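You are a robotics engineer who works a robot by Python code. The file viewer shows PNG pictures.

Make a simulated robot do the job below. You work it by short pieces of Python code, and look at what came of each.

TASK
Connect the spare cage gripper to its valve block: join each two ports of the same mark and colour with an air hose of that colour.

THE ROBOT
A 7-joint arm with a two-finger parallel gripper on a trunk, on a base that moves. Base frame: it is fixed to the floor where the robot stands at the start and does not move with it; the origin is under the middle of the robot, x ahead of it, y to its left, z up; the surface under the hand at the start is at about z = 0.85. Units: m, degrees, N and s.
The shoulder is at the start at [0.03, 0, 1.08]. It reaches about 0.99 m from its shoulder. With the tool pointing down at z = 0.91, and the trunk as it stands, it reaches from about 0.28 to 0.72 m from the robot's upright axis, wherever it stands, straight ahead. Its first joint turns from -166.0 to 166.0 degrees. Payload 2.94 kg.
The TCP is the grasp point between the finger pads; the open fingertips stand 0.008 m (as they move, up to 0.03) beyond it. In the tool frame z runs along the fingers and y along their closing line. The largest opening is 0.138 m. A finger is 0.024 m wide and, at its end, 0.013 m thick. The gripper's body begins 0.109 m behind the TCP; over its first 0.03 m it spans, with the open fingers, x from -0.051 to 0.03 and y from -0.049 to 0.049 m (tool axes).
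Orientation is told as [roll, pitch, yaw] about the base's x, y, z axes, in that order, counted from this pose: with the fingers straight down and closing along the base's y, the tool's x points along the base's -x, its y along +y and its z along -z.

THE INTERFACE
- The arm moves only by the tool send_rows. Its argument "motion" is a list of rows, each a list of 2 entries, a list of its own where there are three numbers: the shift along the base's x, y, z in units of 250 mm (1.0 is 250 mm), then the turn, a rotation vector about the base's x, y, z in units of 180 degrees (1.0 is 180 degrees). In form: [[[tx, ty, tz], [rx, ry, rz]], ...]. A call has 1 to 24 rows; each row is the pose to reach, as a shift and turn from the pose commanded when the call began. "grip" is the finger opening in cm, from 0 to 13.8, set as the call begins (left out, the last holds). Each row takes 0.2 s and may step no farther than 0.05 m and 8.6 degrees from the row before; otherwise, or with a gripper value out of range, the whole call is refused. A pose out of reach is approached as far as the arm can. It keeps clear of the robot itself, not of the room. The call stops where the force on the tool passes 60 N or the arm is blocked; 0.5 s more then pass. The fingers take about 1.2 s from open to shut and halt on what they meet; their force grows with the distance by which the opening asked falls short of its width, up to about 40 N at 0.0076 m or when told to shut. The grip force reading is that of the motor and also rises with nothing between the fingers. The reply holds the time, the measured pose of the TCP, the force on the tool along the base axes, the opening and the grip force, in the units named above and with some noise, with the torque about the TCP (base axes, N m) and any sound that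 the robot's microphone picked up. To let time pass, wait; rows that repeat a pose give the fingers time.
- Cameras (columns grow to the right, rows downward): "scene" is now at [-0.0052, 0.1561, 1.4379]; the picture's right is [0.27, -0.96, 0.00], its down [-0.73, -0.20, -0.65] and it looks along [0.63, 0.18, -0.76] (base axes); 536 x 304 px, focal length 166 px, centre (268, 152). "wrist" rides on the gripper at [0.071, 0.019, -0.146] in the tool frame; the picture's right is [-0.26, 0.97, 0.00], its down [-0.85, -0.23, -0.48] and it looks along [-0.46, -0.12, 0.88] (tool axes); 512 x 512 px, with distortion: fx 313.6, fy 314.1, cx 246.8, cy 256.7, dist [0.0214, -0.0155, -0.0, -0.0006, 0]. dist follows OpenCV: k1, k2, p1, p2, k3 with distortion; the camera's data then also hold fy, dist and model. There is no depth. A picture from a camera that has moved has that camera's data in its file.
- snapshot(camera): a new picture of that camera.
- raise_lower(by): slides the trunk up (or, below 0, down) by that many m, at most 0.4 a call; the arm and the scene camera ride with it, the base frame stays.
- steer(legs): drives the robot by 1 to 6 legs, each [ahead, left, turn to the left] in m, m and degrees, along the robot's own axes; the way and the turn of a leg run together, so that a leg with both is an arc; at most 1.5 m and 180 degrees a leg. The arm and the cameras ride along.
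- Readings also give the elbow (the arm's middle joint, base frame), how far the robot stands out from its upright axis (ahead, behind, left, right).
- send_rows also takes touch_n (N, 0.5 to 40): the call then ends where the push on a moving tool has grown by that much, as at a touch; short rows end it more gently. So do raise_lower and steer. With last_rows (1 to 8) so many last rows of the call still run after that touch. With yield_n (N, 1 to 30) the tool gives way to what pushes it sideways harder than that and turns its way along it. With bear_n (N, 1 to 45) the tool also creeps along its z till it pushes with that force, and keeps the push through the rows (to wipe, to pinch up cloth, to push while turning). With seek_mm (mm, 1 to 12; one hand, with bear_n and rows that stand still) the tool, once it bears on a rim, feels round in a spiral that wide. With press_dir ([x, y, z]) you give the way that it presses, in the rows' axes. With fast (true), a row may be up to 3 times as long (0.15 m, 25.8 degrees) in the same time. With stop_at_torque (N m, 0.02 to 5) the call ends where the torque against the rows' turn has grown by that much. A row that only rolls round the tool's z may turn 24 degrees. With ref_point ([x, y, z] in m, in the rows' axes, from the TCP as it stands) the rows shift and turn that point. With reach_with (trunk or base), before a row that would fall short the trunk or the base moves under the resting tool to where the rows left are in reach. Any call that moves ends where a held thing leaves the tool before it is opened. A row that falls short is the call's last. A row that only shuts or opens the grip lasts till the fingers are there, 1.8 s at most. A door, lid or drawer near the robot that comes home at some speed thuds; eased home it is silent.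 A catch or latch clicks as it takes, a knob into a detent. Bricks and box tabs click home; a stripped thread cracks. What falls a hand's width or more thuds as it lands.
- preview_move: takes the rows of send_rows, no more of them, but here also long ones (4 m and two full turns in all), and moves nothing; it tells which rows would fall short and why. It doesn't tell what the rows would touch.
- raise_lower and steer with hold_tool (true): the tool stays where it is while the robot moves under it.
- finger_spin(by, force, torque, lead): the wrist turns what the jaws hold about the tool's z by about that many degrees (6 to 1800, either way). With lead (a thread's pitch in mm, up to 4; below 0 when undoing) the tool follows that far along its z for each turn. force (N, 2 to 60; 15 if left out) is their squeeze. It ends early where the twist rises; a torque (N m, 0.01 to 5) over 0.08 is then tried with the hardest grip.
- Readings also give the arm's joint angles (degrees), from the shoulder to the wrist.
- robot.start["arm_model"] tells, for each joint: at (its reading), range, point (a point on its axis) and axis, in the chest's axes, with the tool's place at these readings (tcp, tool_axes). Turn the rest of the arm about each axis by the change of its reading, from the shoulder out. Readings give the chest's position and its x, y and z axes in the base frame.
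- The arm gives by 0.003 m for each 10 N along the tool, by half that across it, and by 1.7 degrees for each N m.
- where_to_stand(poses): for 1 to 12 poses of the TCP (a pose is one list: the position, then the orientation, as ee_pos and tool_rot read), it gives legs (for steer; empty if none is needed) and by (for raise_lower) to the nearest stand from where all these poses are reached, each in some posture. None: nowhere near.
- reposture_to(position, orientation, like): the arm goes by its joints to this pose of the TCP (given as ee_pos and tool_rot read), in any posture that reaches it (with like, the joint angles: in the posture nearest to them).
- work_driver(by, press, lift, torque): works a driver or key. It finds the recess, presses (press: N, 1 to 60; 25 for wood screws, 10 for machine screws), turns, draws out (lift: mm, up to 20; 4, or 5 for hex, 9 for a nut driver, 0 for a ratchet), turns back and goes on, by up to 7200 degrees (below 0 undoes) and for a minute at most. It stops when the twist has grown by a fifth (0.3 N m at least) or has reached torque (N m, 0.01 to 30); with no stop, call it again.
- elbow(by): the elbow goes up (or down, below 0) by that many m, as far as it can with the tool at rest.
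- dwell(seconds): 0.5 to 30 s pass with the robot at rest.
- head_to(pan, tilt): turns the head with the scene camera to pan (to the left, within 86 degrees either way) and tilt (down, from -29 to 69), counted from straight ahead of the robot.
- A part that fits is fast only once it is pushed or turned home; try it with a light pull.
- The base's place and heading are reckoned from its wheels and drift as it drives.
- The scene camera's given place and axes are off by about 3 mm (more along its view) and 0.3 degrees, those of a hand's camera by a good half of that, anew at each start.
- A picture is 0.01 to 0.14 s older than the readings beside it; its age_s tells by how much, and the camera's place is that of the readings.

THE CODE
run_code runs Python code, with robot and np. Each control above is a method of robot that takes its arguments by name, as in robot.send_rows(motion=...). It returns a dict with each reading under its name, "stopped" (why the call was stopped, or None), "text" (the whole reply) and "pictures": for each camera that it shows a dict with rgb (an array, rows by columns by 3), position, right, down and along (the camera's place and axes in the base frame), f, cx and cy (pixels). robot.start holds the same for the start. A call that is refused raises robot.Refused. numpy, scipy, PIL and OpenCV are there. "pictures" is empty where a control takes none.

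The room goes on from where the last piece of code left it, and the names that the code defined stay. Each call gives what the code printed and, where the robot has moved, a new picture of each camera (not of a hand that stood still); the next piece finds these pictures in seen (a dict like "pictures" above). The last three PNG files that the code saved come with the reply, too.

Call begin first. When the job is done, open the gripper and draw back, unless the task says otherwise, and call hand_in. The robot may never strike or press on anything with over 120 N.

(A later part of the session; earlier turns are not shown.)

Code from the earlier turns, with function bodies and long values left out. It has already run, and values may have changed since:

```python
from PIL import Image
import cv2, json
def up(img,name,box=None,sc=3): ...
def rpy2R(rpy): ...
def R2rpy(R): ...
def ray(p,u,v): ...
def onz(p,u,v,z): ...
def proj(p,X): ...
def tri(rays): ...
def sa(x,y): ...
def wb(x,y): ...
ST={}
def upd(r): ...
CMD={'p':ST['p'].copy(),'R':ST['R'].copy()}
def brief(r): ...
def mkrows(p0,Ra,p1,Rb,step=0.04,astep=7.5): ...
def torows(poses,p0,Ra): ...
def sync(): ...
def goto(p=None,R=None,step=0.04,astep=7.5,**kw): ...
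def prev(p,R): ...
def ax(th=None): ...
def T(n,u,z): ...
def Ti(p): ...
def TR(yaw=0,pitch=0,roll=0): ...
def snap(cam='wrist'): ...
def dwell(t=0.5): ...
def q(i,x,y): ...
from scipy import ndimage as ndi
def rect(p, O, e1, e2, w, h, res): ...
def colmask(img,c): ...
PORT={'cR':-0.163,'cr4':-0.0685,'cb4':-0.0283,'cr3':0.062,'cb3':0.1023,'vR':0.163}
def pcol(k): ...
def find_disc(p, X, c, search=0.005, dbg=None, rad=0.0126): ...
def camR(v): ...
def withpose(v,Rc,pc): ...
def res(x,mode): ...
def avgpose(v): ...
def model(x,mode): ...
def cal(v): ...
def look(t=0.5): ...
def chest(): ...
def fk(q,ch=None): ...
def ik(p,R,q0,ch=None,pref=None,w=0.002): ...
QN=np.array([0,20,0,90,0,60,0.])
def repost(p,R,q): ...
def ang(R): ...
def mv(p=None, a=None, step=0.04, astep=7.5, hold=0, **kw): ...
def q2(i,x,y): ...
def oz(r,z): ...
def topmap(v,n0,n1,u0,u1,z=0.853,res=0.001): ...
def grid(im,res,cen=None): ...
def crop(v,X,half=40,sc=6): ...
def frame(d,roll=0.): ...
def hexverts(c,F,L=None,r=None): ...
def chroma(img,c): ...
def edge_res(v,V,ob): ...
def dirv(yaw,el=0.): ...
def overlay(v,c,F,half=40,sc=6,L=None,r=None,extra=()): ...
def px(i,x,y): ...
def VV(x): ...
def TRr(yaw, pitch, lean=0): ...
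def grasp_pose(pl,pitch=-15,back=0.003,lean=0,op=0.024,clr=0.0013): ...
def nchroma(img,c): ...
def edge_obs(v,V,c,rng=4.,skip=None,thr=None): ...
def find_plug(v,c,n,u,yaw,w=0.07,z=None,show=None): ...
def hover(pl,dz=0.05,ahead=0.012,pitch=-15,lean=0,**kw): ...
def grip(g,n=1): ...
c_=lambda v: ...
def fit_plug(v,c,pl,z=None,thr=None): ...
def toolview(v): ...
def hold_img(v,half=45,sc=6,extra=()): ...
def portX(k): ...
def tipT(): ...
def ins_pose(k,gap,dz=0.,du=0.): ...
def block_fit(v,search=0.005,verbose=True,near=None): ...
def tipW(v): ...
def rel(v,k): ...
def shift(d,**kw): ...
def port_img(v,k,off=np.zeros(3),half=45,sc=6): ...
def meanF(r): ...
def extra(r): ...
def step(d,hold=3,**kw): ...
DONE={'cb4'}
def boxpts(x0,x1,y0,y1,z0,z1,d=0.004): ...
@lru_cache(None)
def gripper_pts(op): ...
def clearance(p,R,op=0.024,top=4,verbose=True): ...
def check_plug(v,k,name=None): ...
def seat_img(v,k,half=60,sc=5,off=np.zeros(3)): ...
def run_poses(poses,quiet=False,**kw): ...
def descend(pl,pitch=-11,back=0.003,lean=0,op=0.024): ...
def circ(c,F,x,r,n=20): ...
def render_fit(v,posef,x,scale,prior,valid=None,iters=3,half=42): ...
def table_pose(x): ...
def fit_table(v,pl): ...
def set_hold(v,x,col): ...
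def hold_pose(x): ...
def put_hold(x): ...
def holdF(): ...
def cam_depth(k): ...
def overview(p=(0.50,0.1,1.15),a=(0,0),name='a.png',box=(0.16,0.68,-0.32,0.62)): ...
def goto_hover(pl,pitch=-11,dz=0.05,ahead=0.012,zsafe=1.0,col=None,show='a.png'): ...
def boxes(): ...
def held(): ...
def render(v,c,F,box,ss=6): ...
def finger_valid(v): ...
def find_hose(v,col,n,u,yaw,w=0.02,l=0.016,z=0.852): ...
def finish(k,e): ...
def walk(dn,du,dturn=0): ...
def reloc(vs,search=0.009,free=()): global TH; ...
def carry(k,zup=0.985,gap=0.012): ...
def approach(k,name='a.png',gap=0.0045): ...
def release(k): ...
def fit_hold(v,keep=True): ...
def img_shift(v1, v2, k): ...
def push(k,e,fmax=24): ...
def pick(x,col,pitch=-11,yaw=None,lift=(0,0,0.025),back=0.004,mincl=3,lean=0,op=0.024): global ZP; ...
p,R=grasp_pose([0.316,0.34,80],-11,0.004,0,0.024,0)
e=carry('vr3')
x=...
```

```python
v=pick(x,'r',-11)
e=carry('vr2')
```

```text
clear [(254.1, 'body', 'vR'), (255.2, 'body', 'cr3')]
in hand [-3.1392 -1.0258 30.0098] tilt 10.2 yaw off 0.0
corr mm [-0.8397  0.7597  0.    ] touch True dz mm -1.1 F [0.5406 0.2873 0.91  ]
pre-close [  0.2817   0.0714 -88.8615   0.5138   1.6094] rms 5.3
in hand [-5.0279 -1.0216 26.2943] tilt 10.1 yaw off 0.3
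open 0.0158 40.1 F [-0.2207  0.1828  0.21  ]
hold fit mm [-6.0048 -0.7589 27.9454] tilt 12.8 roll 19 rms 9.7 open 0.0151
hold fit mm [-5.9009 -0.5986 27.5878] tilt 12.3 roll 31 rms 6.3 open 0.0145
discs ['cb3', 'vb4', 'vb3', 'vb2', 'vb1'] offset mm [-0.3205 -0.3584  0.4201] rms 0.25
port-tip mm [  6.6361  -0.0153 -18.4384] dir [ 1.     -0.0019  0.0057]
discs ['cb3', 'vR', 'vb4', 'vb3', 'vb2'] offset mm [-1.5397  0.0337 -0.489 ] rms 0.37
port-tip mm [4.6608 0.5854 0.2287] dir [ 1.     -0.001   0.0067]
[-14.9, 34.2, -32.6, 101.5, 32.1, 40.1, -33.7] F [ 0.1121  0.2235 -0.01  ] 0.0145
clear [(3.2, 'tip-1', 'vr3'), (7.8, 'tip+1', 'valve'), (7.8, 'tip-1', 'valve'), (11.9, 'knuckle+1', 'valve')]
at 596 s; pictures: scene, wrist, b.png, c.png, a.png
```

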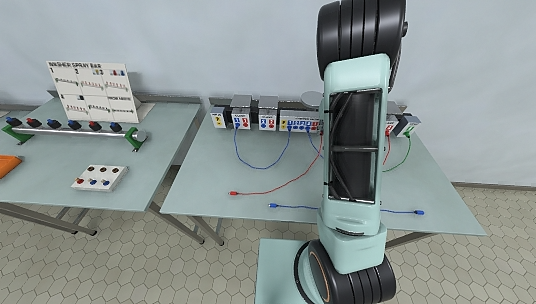

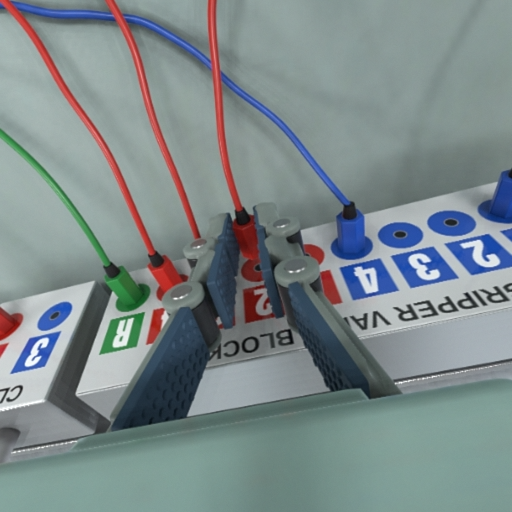

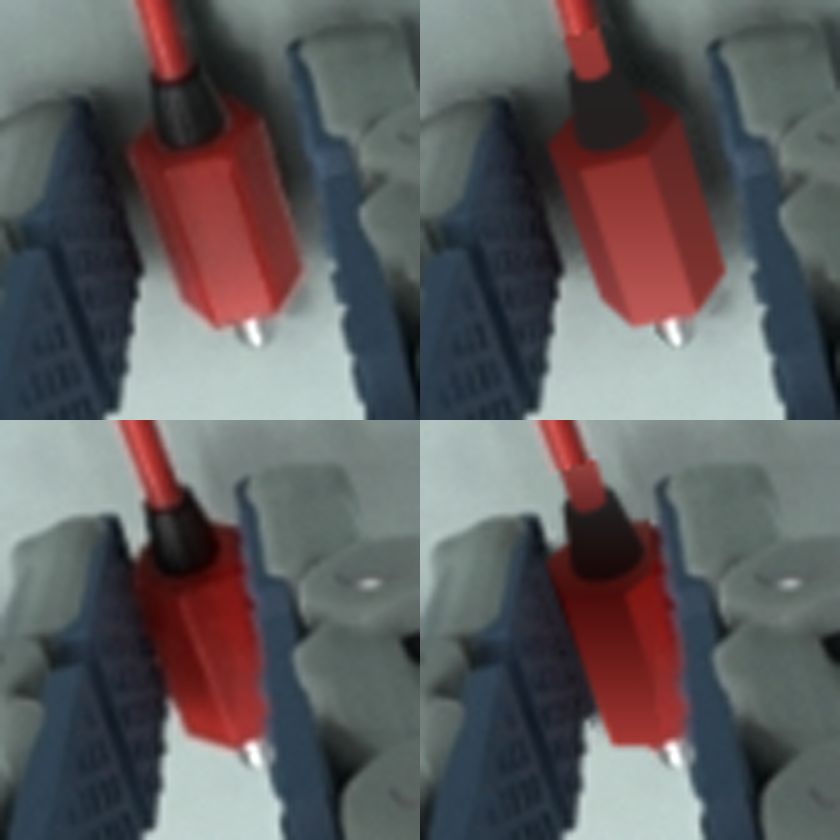

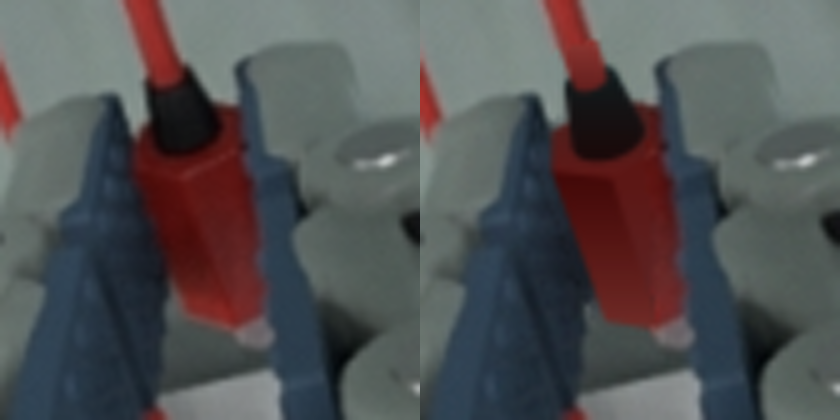

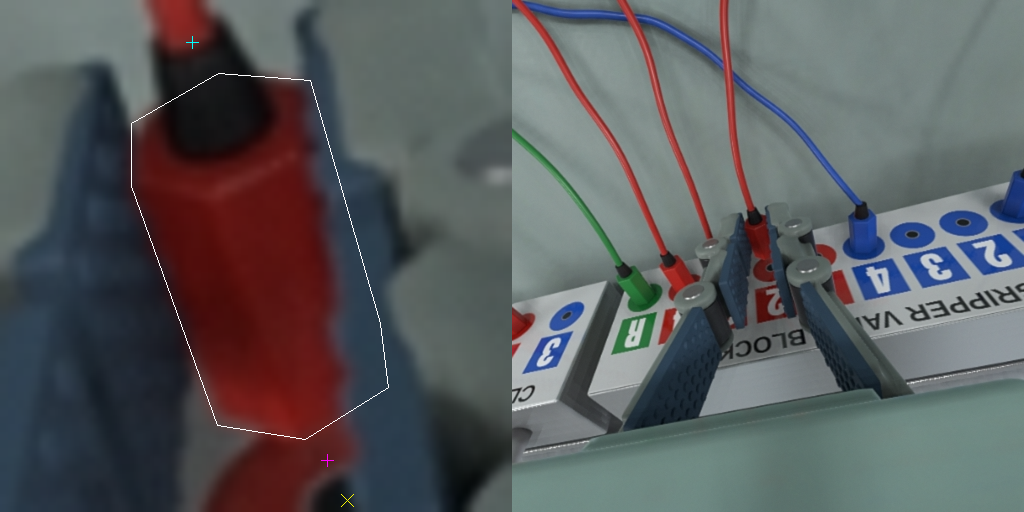

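```python
def tidy(p=(0.48,0.35,1.1),a=(0,-10)):
    c=Ti(CMD['p'])
    if c[2]<1.03: mv((min(c[0],0.54),c[1],1.05),quiet=True)
    mv(p,a,quiet=True); q=np.array(ST['r']['joint angles'])
    if abs(q[2])>15 or q[5]<0:
        q_,e1,e2=ik(T(*p),TR(*a),QN); repost(T(*p),TR(*a),q_)
if finish('vr2',e):
    tidy(); x=goto_hover([0.275,0.625,90],col='r')
```

```text
| ['heard: snap']
0:(0.4 -0.1 0.1) 2:(-0.1 -0.9 -0.1) 4:(-3.3 -2.5 -0.4) 6:(-4.5 -2.2 -0.9) 8:(-6.2 -1.6 1.8) 10:(-8.7 -1.7 0.0) 12:(-11.6 -1.6 0.6) 14:(-10.6 -2.4 -1.1)SNAP 16:(-11.9 -1.3 1.4) 18:(-15.2 -1.7 0.0) 20:(-18.9 -1.7 1.6)
seated depth [-10.2924   0.8159   0.6598] snap True
pull [ 3.8118 -2.1116 -3.17  ] label shift px [0.25 0.75]
rest [-0.1551 -2.1777 -0.19  ]
OK 0.0145
released 0.0178 0.6 [-0.1483 -0.532   0.11  ] []
t 615.4 pos [0.409  0.431  1.1002] rot [0.1, -10.0, 10.3] F [0.1, -1.0, 0.6] T [0.02, 0.01, 0.02] open 0.0178 ff 0.0 stop None
q [-7.3, 6.7, -5.2, 108.0, 0.3, 55.3, 2.5]
q [-24.3, 16.2, 22.2, 130.6, 3.5, 26.4, -47.4] elbow [0.0676, 0.4106, 1.4664]
plug r n,u,yaw [ 0.275   0.6241 93.0416] rms 0.85 pts 54 score 45
table fit n,u,yaw,el,roll [ 0.2752  0.6234 92.83    1.0482  1.6586] rms 5.8
clear [(262.3, 'body', 'cb1'), (267.4, 'prox-1', 'cb1'), (271.6, 'knuckle-1', 'cb1')]
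at 620 s; pictures: scene, wrist, b.png, a.png
```

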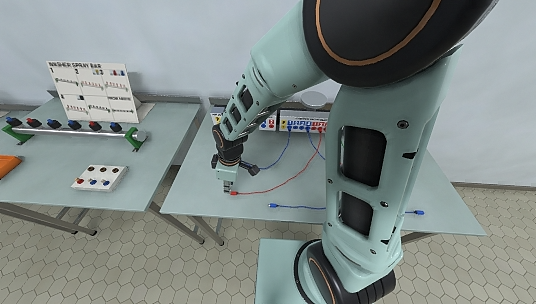

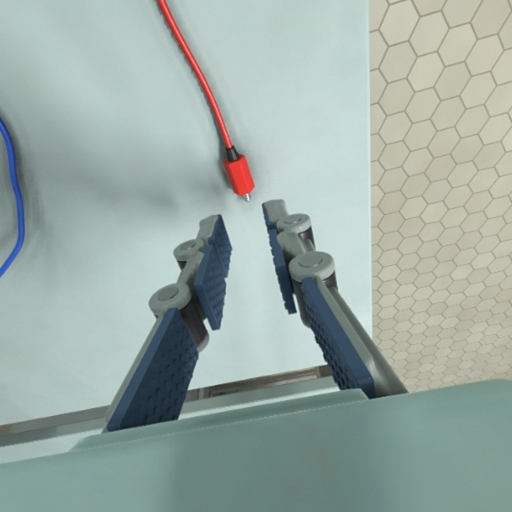

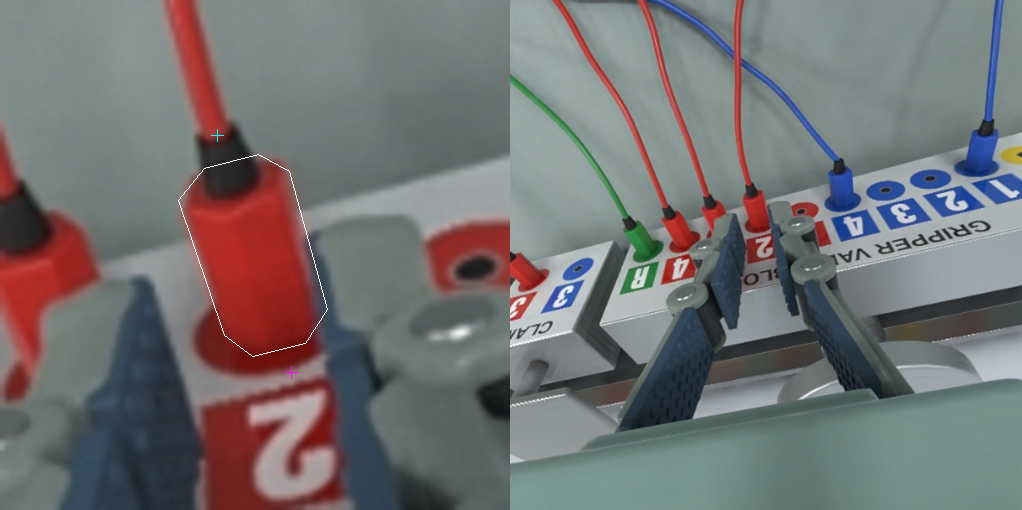

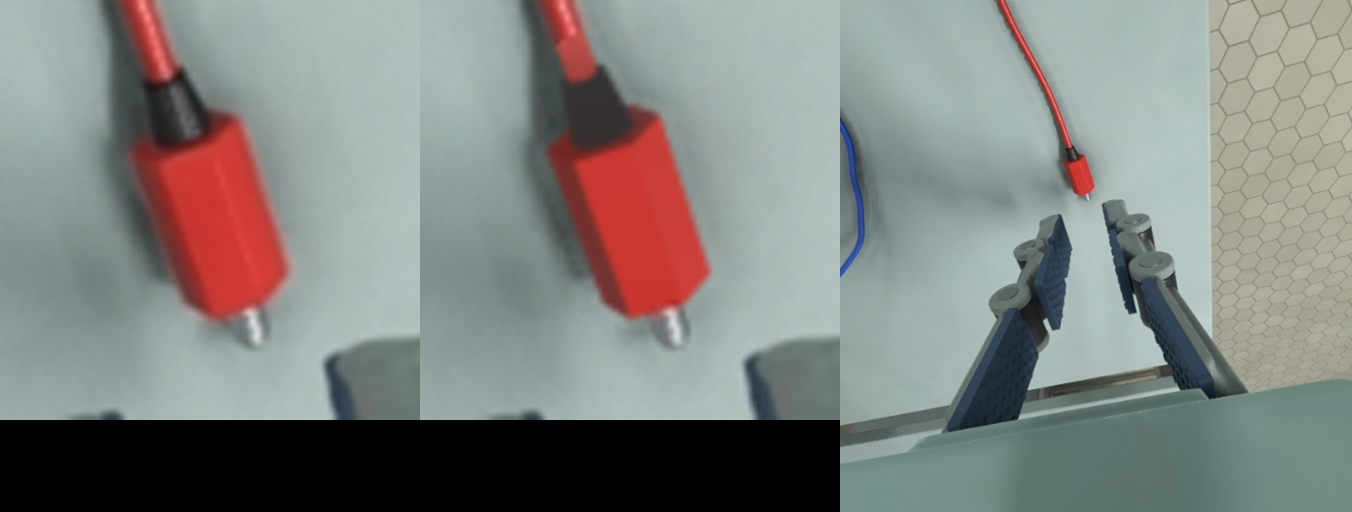

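```python
v=pick(x,'r',-11,lift=(0.012,-0.02,0.025))
e=carry('cr2')
```

```text
clear [(262.4, 'body', 'cb1'), (267.5, 'prox-1', 'cb1')]
in hand [-3.8354  1.0587 30.6298] tilt 10.4 yaw off 0.1
corr mm [-1.3453 -0.4328  0.    ] touch True dz mm 0.2 F [-0.0433 -0.2361 -0.04  ]
pre-close [ 0.2746  0.6229 92.7463  0.8998  0.2162] rms 4.2
in hand [-4.5225 -1.1934 26.3075] tilt 10.2 yaw off 0.1
open 0.0161 39.4 F [-0.0677  0.1852  0.01  ]
hold fit mm [-4.9252 -0.4017 26.7817] tilt 11.7 roll 3 rms 6.5 open 0.0161
hold fit mm [-5.0194 -0.5582 26.488 ] tilt 9.4 roll -0 rms 6.0 open 0.0161
discs ['vb3', 'vb2', 'cr1'] offset mm [-0.1877 -0.8872 -0.6661] rms 0.40
port-tip mm [  5.9466   0.1228 -17.6658] dir [ 1.      0.0033 -0.0016]
discs ['vb3', 'vb2', 'cr1'] offset mm [-0.1385  0.1219 -0.3148] rms 0.42
port-tip mm [ 4.8801 -0.0238  0.3818] dir [ 1.      0.003  -0.0017]
[-18.8, 34.9, -2.5, 92.8, -1.9, 43.4, 18.5] F [-0.012   0.3784 -0.58  ] 0.0161
clear [(5.3, 'tip-1', 'c2'), (5.4, 'tip+1', 'c2'), (7.7, 'knuckle-1', 'c2'), (7.8, 'knuckle+1', 'c2')]
at 638 s; pictures: scene, wrist, b.png, c.png, a.png
```

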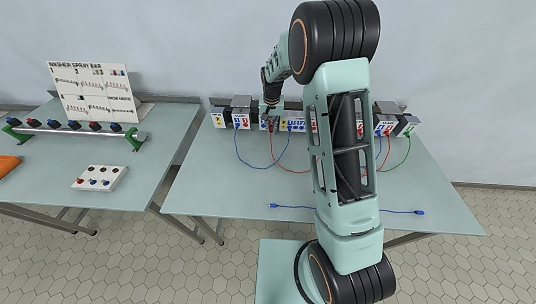

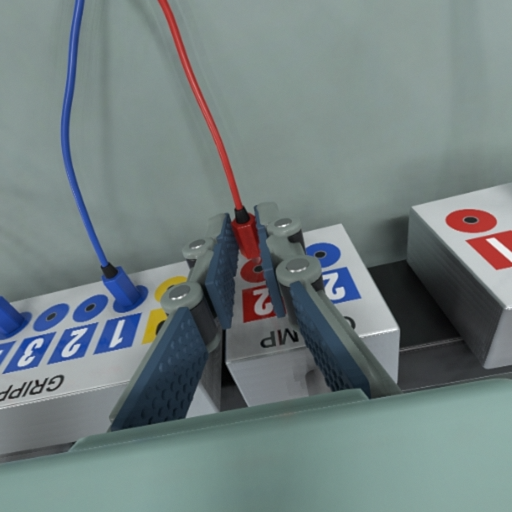

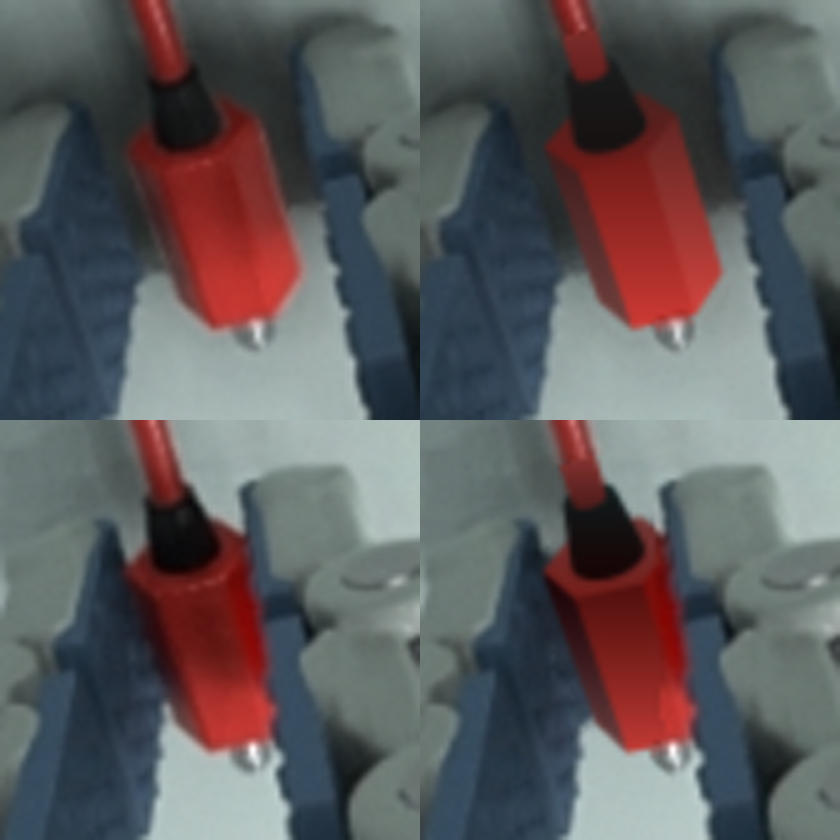

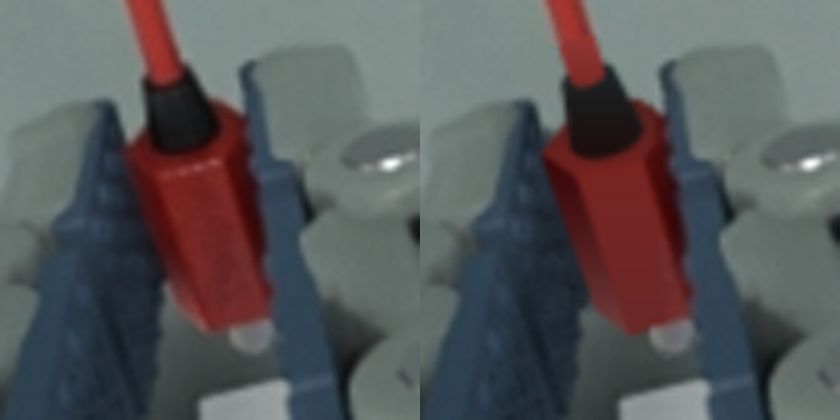

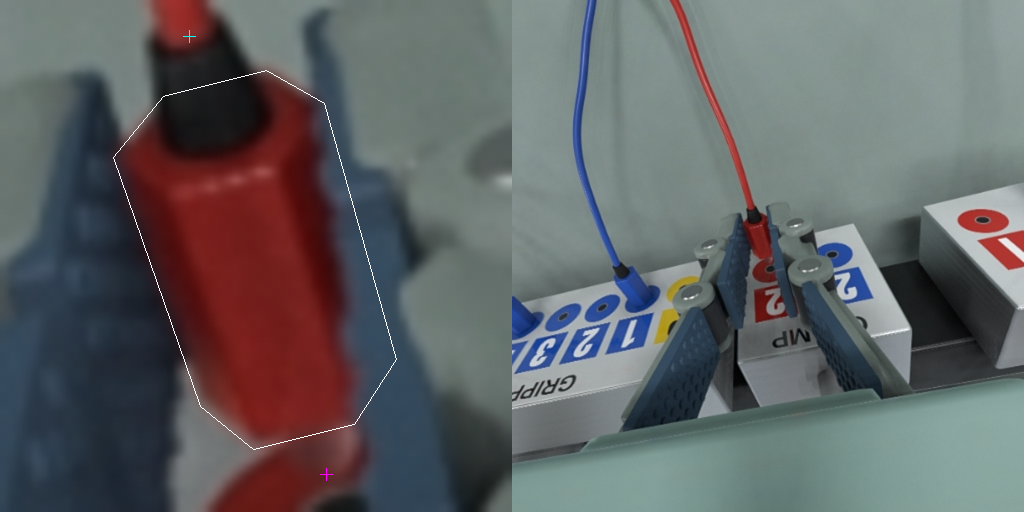

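```python
if finish('cr2',e): x=goto_hover([0.246,-0.097,-90],col='b')
```

```text
| ['heard: snap']
0:(-0.3 0.3 0.1) 2:(-1.9 -0.8 0.3) 4:(-3.7 -1.6 -0.1) 6:(-5.9 -1.4 0.3) 8:(-7.7 -1.3 0.3) 10:(-10.8 -1.4 0.6) 12:(-13.3 -1.4 0.6) 14:(-10.0 -1.3 0.3)SNAP 16:(-13.4 -1.5 0.5) 18:(-17.6 -1.9 2.8)
seated depth [-9.7098  0.063   0.1359] snap True
pull [ 1.1614 -1.5955 -3.43  ] label shift px [0.5 0.5]
rest [-2.06  -1.422 -0.41 ]
NOT OK 0.0161
at 650 s; pictures: scene, wrist, b.png
```

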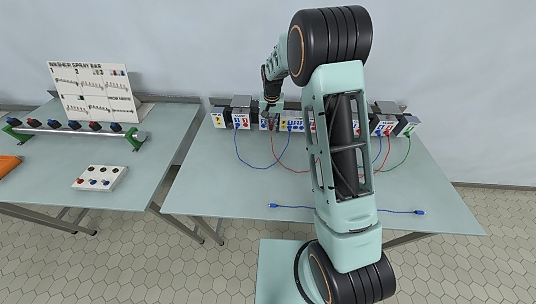

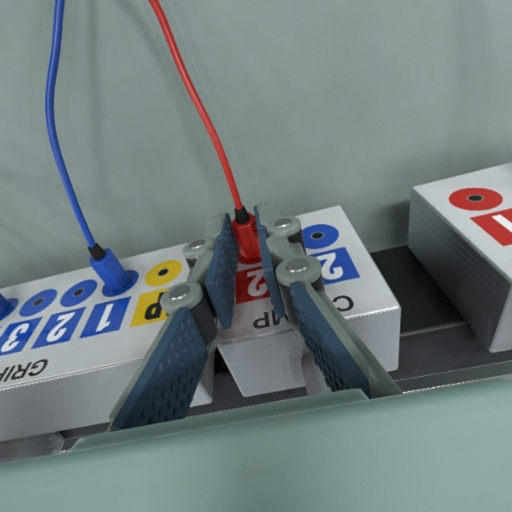

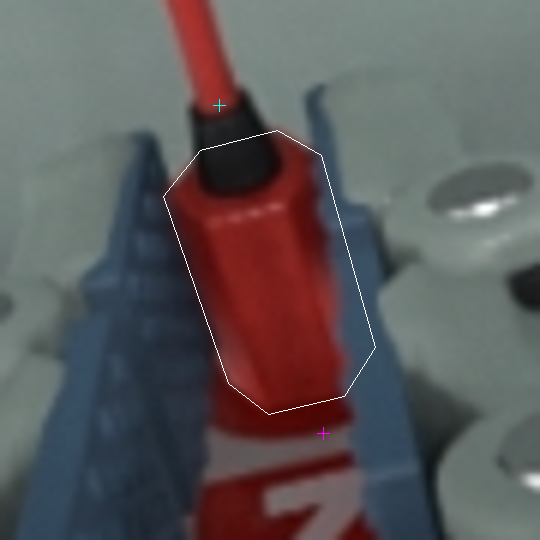

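```python
def pulltest(k):
    tot=0
    for i in range(5):
        r=step([-0.0015,0,0],hold=2); tot+=0.0015; Fp=meanF(r)
        if Fp[0]>3: break
    sh=img_shift(ST['vseat'],look(0),k); print('pull',Fp,'label shift px',sh)
    r=step([min(tot,Fp[0]/1600+0.0003),0,0],hold=2); F2=meanF(r)
    if np.hypot(F2[1],F2[2])>1.5: r=step([0,F2[1]/3000,F2[2]/3000],hold=2); F2=meanF(r)
    print('rest',F2)
    return Fp[0]>3 and abs(sh[1])<1.3
def push(k,e,fmax=24):
    step([e[0]-0.002,e[1],e[2]],hold=1); cmd=-0.002; snapped=False; log=[]
    for i in range(20):
        r=step([0.002,0,0],hold=2); cmd+=0.002; F=meanF(r); dep=cmd+F[0]/1700
        sn=any('snap' in l or 'click' in l for l in extra(r)); snapped|=sn
        log.append('%.0f:(%.1f %.1f %.1f)%s'%(cmd*1000,*F,'SNAP' if sn else ''))
        if not snapped and -F[0]>7.5 and dep<0.0015:
            print(' '.join(log)); print('MISS',cam_depth(k)[0]*1000); step([-(cmd+0.003),0,0]); return False
        if (snapped and -F[0]>17) or -F[0]>fmax or np.hypot(F[1],F[2])>12: break
    print(' '.join(log)); e1,v,off=cam_depth(k); print('seated depth',e1*1000,'snap',snapped); ST['vseat']=v
    for i in range(4):
        r=step([F[0]/(1900 if i==0 else 2200),0,0],hold=2); F=meanF(r)
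        if abs(F[0])<1.5: break
    if not snapped: print('NO SNAP',F); return False
    return pulltest(k) and e1[0]<-0.0075
if pulltest('cr2'):
    v=release('cr2'); Image.fromarray(np.hstack([seat_img(v,'cr2',half=51,sc=5),v['rgb'][:510]])).save('b.png')
    x=goto_hover([0.246,-0.097,-90],col='b')
```

```text
pull [ 5.4382  0.0506 -1.63  ] label shift px [0.75 0.75]
rest [ 0.3367 -0.326   0.16  ]
released 0.0202 0.2 [-0.2006 -0.2072 -0.02  ] []
q [33.7, 29.0, -32.2, 113.6, 18.0, 32.8, 14.3] elbow [0.1415, 0.2337, 1.4312]
plug b n,u,yaw [  0.2459  -0.0958 -88.9697] rms 0.78 pts 52 score 48
table fit n,u,yaw,el,roll [  0.2459  -0.0954 -88.771    1.0599   1.8451] rms 5.5
clear [(288.7, 'body', 'cb4'), (289.1, 'body', 'cr4'), (293.4, 'body', 'cR')]
at 663 s; pictures: scene, wrist, b.png, a.png
```

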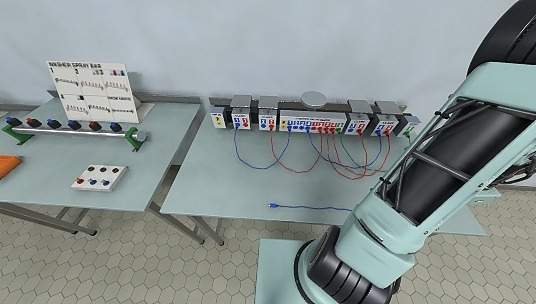

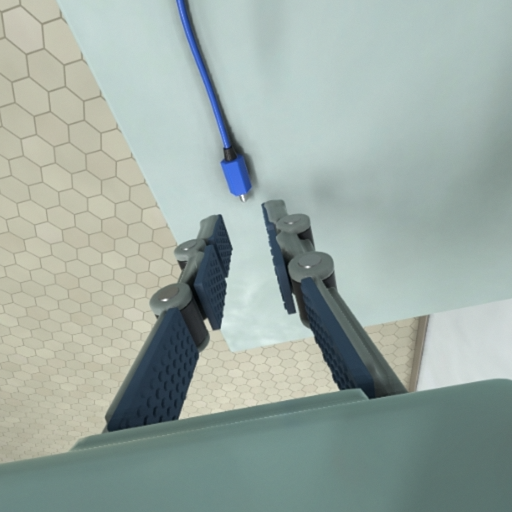

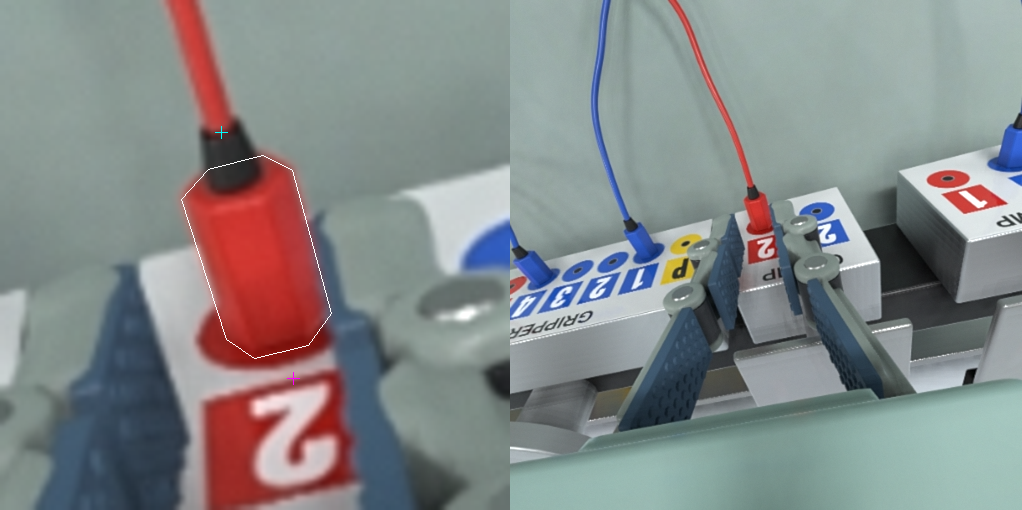

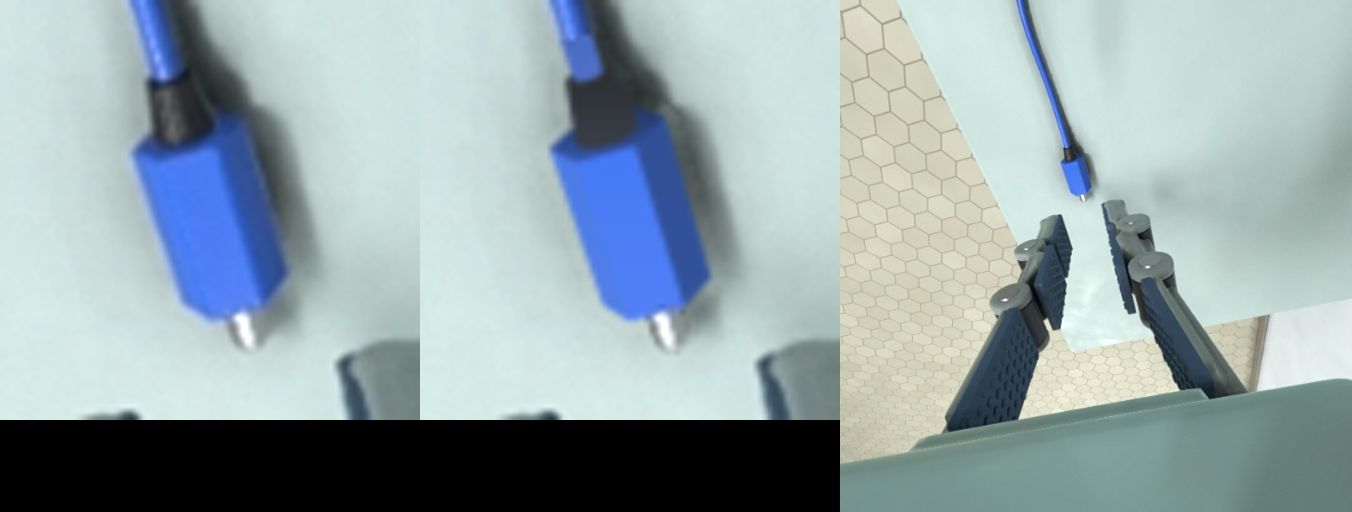

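```python
v=pick(x,'b',-11,lift=(0.01,0,0.025))
r=mv((0.48,-0.03,0.985),(-50,-11),step=0.025,quiet=True)
e=carry('cb3')
```

```text
clear [(288.8, 'body', 'cb4'), (289.2, 'body', 'cr4')]
in hand [-3.8479 -0.786  30.0408] tilt 10.2 yaw off 0.1
corr mm [-0.4685  0.1137  0.    ] touch True dz mm -0.5 F [ 0.1705 -0.2346  0.39  ]
pre-close [  0.2455  -0.0953 -88.4045   0.7882   1.0455] rms 4.8
in hand [-5.5872 -0.7775 26.4372] tilt 10.1 yaw off 0.3
open 0.0162 39.8 F [ 0.0803 -0.1164  0.    ]
hold fit mm [-5.9876 -0.3365 26.4968] tilt 10.9 roll 1 rms 8.3 open 0.0162
hold fit mm [-6.2967 -0.2131 28.1161] tilt 8.7 roll 19 rms 5.6 open 0.0152
discs ['vr3'] offset mm [-0.      0.9502 -1.5548] rms 0.00
port-tip mm [  6.4379   1.2303 -18.8413] dir [1.     0.0016 0.0052]
discs ['cr4', 'vR', 'vr4', 'vr3'] offset mm [-1.6852 -0.0839 -0.1801] rms 0.18
port-tip mm [ 3.1713 -0.9389  0.5997] dir [0.9999 0.001  0.0043]
discs ['vR', 'vr4'] offset mm [-0.2371  0.1457 -0.4091] rms 0.05
port-tip mm [4.3859 0.2741 0.1707] dir [0.9999 0.0009 0.0051]
[22.7, 38.4, -3.3, 86.3, 7.9, 47.4, -29.7] F [ 0.3479 -0.0434 -0.28  ] 0.0147
clear [(7.1, 'tip+1', 'c3'), (7.1, 'tip-1', 'c3'), (9.3, 'knuckle+1', 'c3'), (9.3, 'knuckle-1', 'c3')]
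OPENING CHANGED 0.0152 0.0147
at 682 s; pictures: scene, wrist, b.png, c.png, a.png
```

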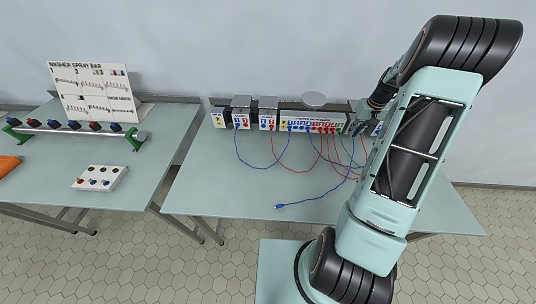

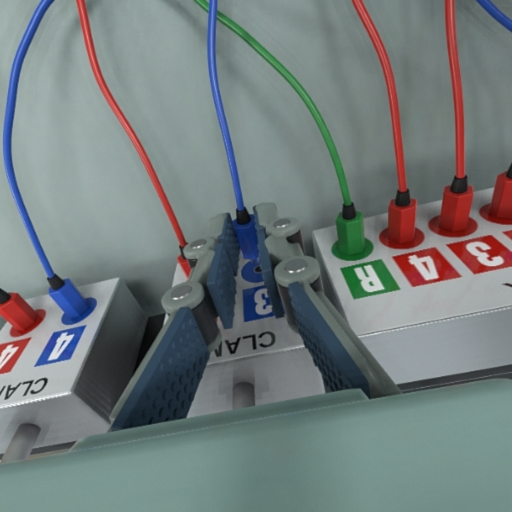

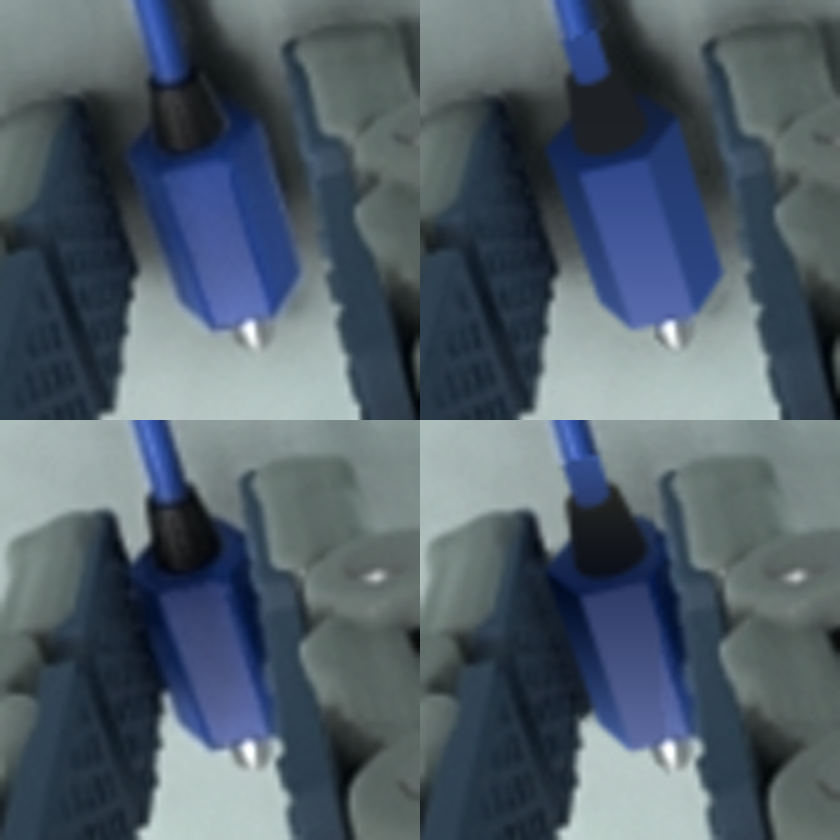

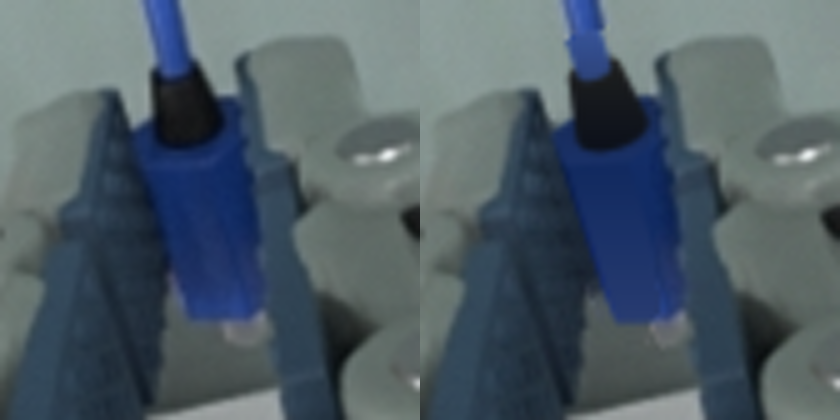

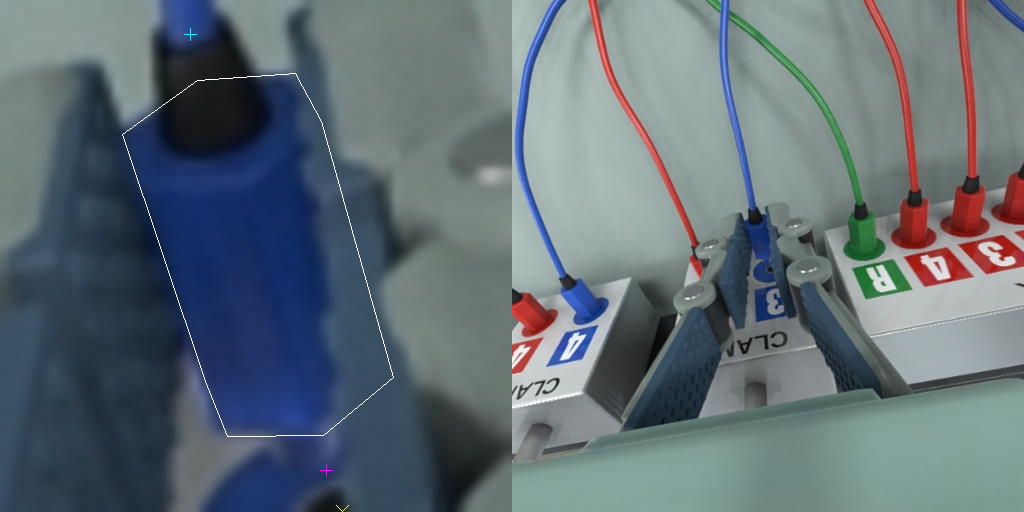

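```python
if finish('cb3',e): V=overview((0.40,0.33,1.16),(10,8),box=(0.16,0.68,-0.1,0.72))
```

```text
| ['heard: snap']
0:(-0.2 0.1 0.1) 2:(-1.3 1.3 0.3) 4:(-3.2 1.5 0.7) 6:(-5.6 2.4 1.9) 8:(-7.7 2.1 1.3) 10:(-10.7 2.7 1.1) 12:(-12.0 2.5 1.8) 14:(-9.9 2.8 1.3)SNAP 16:(-13.1 2.9 2.5) 18:(-16.8 3.2 2.6) 20:(-20.5 3.3 3.5)
seated depth [-10.1114  -0.7497  -0.02  ] snap True
pull [ 3.3548 -0.1674 -0.64  ] label shift px [0. 1.]
rest [ 2.5424  0.3373 -0.35  ]
OK 0.0147
released 0.0193 0.0 [ 1.2452  0.1378 -0.3   ] []
q [3.1, 4.7, 4.1, 100.0, -1.9, 83.0, -8.4] elbow [0.0289, 0.3382, 1.4875]
at 700 s; pictures: scene, wrist, b.png, a.png
```

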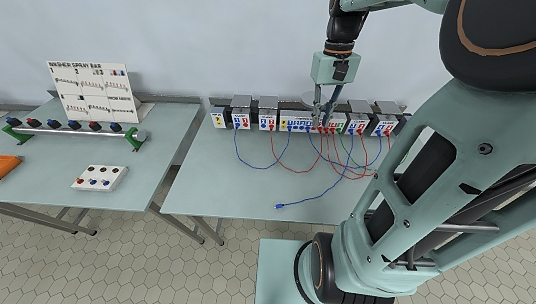

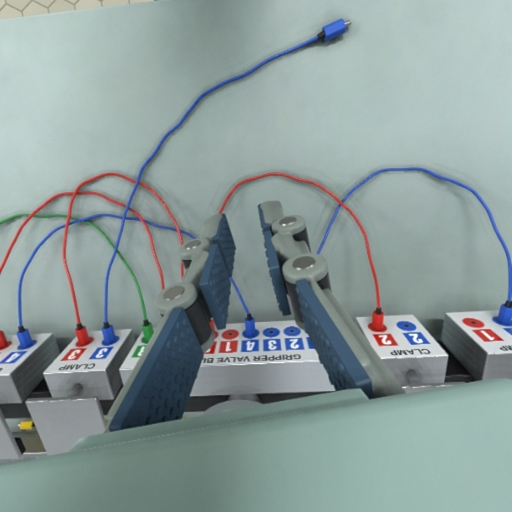

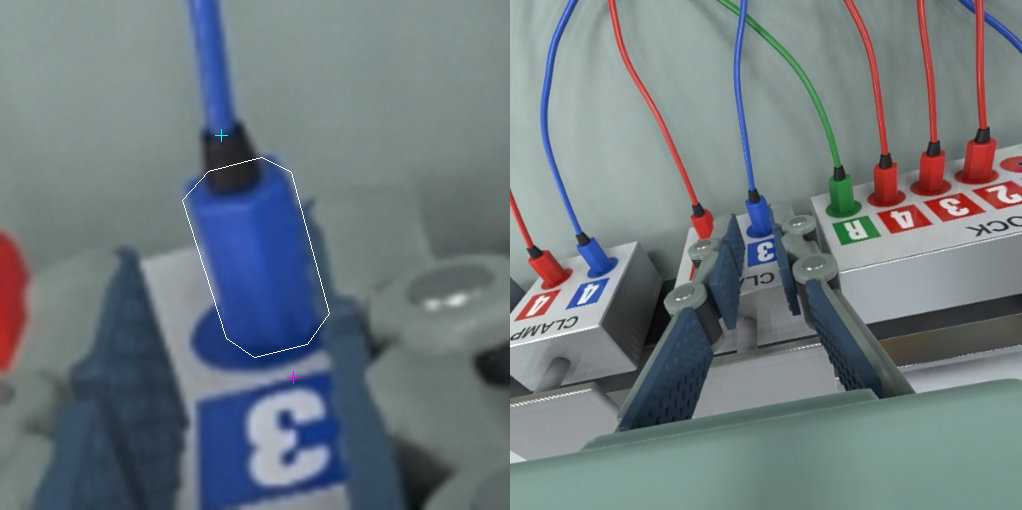

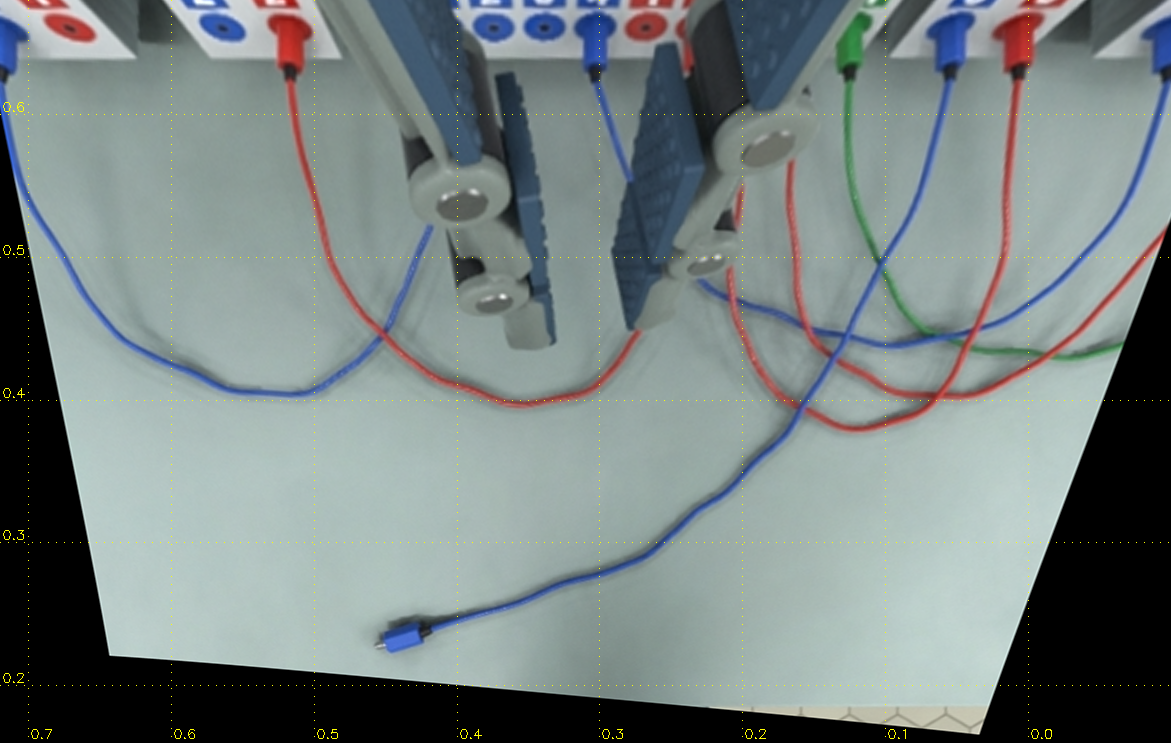

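```python
r=walk(-0.10,0)
LV=[]
for u in (0.32,0.55):
    r=mv((0.50,u,1.02),(0,-18),quiet=True,grip=10); LV.append(look())
reloc(LV)
r=mv((0.42,0.45,1.02),(30,-11),quiet=True,grip=2.4)
x=goto_hover([0.233,0.437,107],col='b')
```

```text
t 701.2 pos [0.2358 0.3776 1.1617] rot [-0.1, 7.9, 20.6] F [-0.2, 0.5, 0.0] T [0.02, 0.01, -0.01] open 0.0193 ff 0.1 stop None
base n,u [-0.1061  0.3245] heading 10.8 chest z 1.1287
9 obs ['cP', 'cb2', 'cr1', 'vb2', 'vb3', 'vr1'] rms 0.44 dn,du,dz mm [-0.8267  0.0861  0.1325] dyaw 0.144688420413514 {}
TH 10.528751486560887 {'n': 0.612292462454223, 'z': np.float64(0.9251754282315715)} du 0.0017642945371412755
q [12.5, 13.2, 25.3, 135.5, 10.0, 33.5, -102.8] elbow [-0.0171, 0.3194, 1.4707]
plug b n,u,yaw [  0.2355   0.4382 107.2803] rms 0.69 pts 53 score 48
table fit n,u,yaw,el,roll [  0.2358   0.4376 107.1218   1.1061   4.0305] rms 4.2
clear [(282.8, 'body', 'vb1'), (294.2, 'body', 'vb4'), (294.7, 'body', 'cr2')]
at 712 s; pictures: scene, wrist, a.png
```

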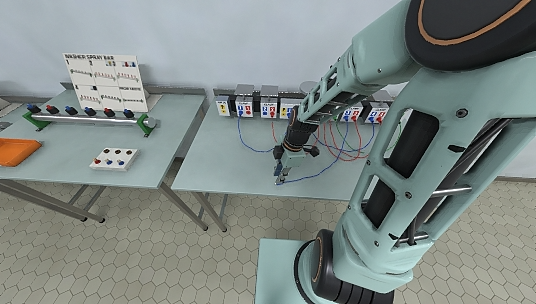

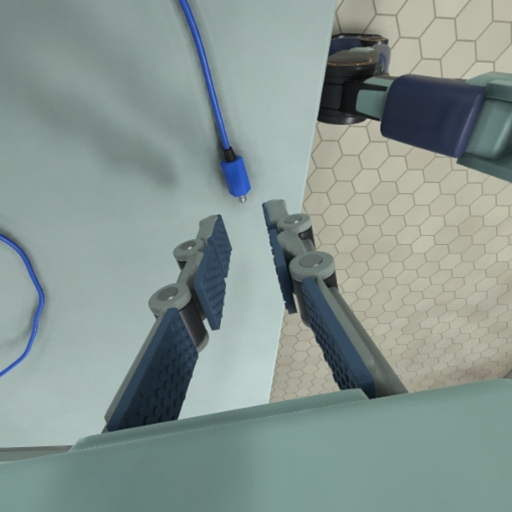

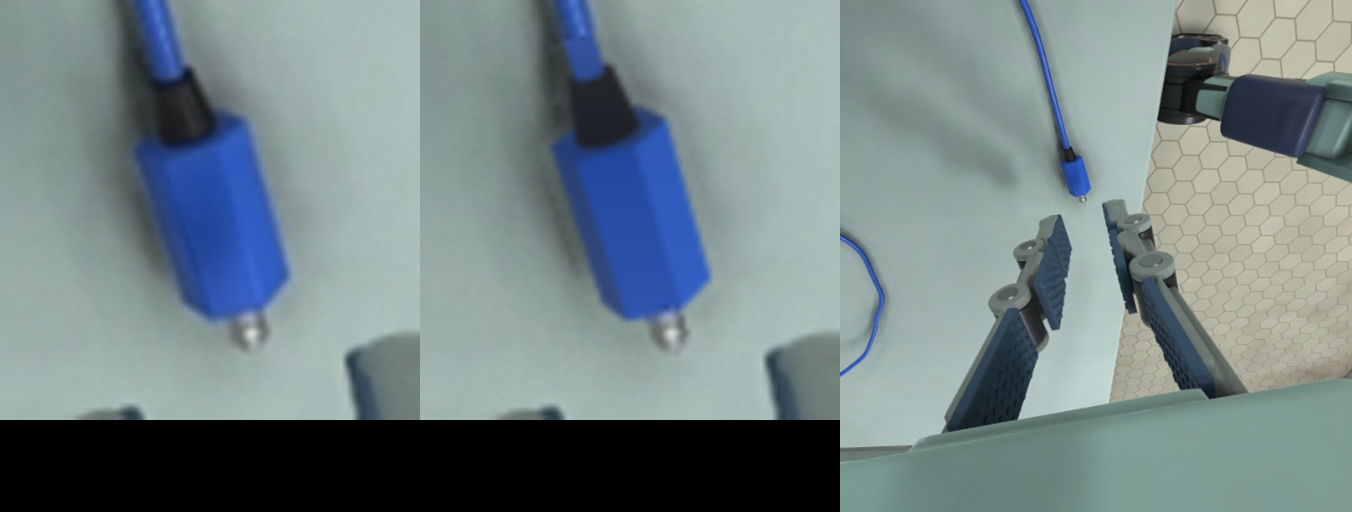

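```python
LAB=dict(dz=0.029,w=0.024,h=0.026)
def find_label(p,X,c,search=0.004):
    N_,U_,Z_=ax(); res=0.0002; X=X+Z_*LAB['dz']
    if (X-p['position'])@p['along']<0.05: return None
    uv=proj(p,X)
    if not(15<uv[0]<497 and 15<uv[1]<400): return None
    w=0.044; im=rect(p,X,-U_,-Z_,w,w,res); m=colmask(im,c); n=im.shape[0]
    g=im.astype(float); ch={'r':g[...,1],'b':g[...,0],'g':g[...,0],'y':g[...,2]}[c]; th={'r':.22,'b':.2,'g':.1,'y':.15}[c]
    hw,hh=LAB['w']/2/res,LAB['h']/2/res
    yy,xx=np.mgrid[-85:86,-85:86]; dd=np.maximum(abs(xx)-hw,abs(yy)-hh)*res
    k=((dd>-0.002)&(dd<-0.0005))*1.0; k/=k.sum(); k2=((dd>0.0005)&(dd<0.002))*1.0; k-=k2/k2.sum()
    sc=cv2.filter2D(ndi.gaussian_filter(m,2),-1,k); s_=int(search/res); c0=n//2
    sub=sc[c0-s_:c0+s_+1,c0-s_:c0+s_+1]; iy,ix=np.unravel_index(sub.argmax(),sub.shape); cx,cy=c0-s_+ix,c0-s_+iy
    ts=np.arange(-10,10.1,0.5); E=[]
    for (a,b,h0,h1) in ((1,0,hw,hh),(-1,0,hw,hh),(0,1,hh,hw),(0,-1,hh,hw)):
        es=[]
        for t in np.linspace(-0.8,0.8,13)*h1:
            co=[cy+(h0+ts)*b+t*abs(a),cx+(h0+ts)*a+t*abs(b)]
            pm=ndi.map_coordinates(m,co,order=1); pl=ndi.map_coordinates(ch,co,order=1); lo,hi=pl[:6].mean(),pl[-6:].mean()
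            if pm[:6].mean()>th and pm[-6:].mean()<0.5*pm[:6].mean() and hi>lo+45:
                j=np.argmax(pl>(lo+hi)/2)
                if j>0: es.append(h0+ts[j-1]+((lo+hi)/2-pl[j-1])/(pl[j]-pl[j-1])*0.5)
        if len(es)<6 or np.std(es)>2.5: return None
        E.append(np.median(es))
    cx+=(E[0]-E[1])/2; cy+=(E[2]-E[3])/2
    Xc=X+((cx+0.5)*res-w/2)*(-U_)+((cy+0.5)*res-w/2)*(-Z_)
    return dict(uv=proj(p,Xc),X=Xc,w=(E[0]+E[1])*res,h=(E[2]+E[3])*res)
dd=[]
for v in LV+[ST['v'],ST['vseat']]:
    for k in PORT:
        l=find_label(v,portX(k),pcol(k)); d=None if k in DONE else find_disc(v,portX(k),pcol(k))
        if l: print(k,'w,h %.1f %.1f'%(l['w']*1000,l['h']*1000),Ti(l['X']-portX(k))[1:]*1000,d and (Ti(l['X']-d['X'])[1:]*1000,d['n']))
    print()
```

```text
cr3 w,h 23.9 25.9 [-0.0542 29.24  ] None
vr3 w,h 23.9 25.9 [ 0.1001 29.1033] None
vr2 w,h 24.0 26.0 [ 0.1089 29.0717] None
vr1 w,h 24.4 25.9 [ 0.2434 29.0761] (array([ 0.0501, 29.0259]), 60)
vb4 w,h 24.1 25.9 [ 0.2697 29.0842] None
vb3 w,h 24.0 26.0 [ 0.3162 29.072 ] (array([-0.0491, 29.0607]), 60)
vb2 w,h 24.0 25.9 [ 0.4246 29.0095] (array([-0.052 , 29.0197]), 60)

vb4 w,h 23.9 25.7 [ 0.0638 29.2674] None
cb2 w,h 23.9 26.0 [-0.0256 28.8679] (array([ 0.0731, 28.846 ]), 60)
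cr2 w,h 23.8 25.8 [ 0.1179 28.9378] None

cb4 w,h 24.2 26.1 [-0.963  28.1254] None
vR w,h 24.1 26.0 [ 0.1422 28.4588] None
vr4 w,h 24.1 25.9 [ 0.2002 28.5265] None
vr3 w,h 24.1 26.0 [ 0.2269 28.5939] None

cb4 w,h 24.1 26.0 [-0.5894 27.7931] None
vR w,h 24.1 26.0 [ 0.1639 27.6008] None
vr4 w,h 24.1 26.1 [ 0.2405 27.5834] None
vr3 w,h 24.1 25.9 [ 0.2757 27.5326] None
at 712 s; pictures: none, as the robot has not moved
```

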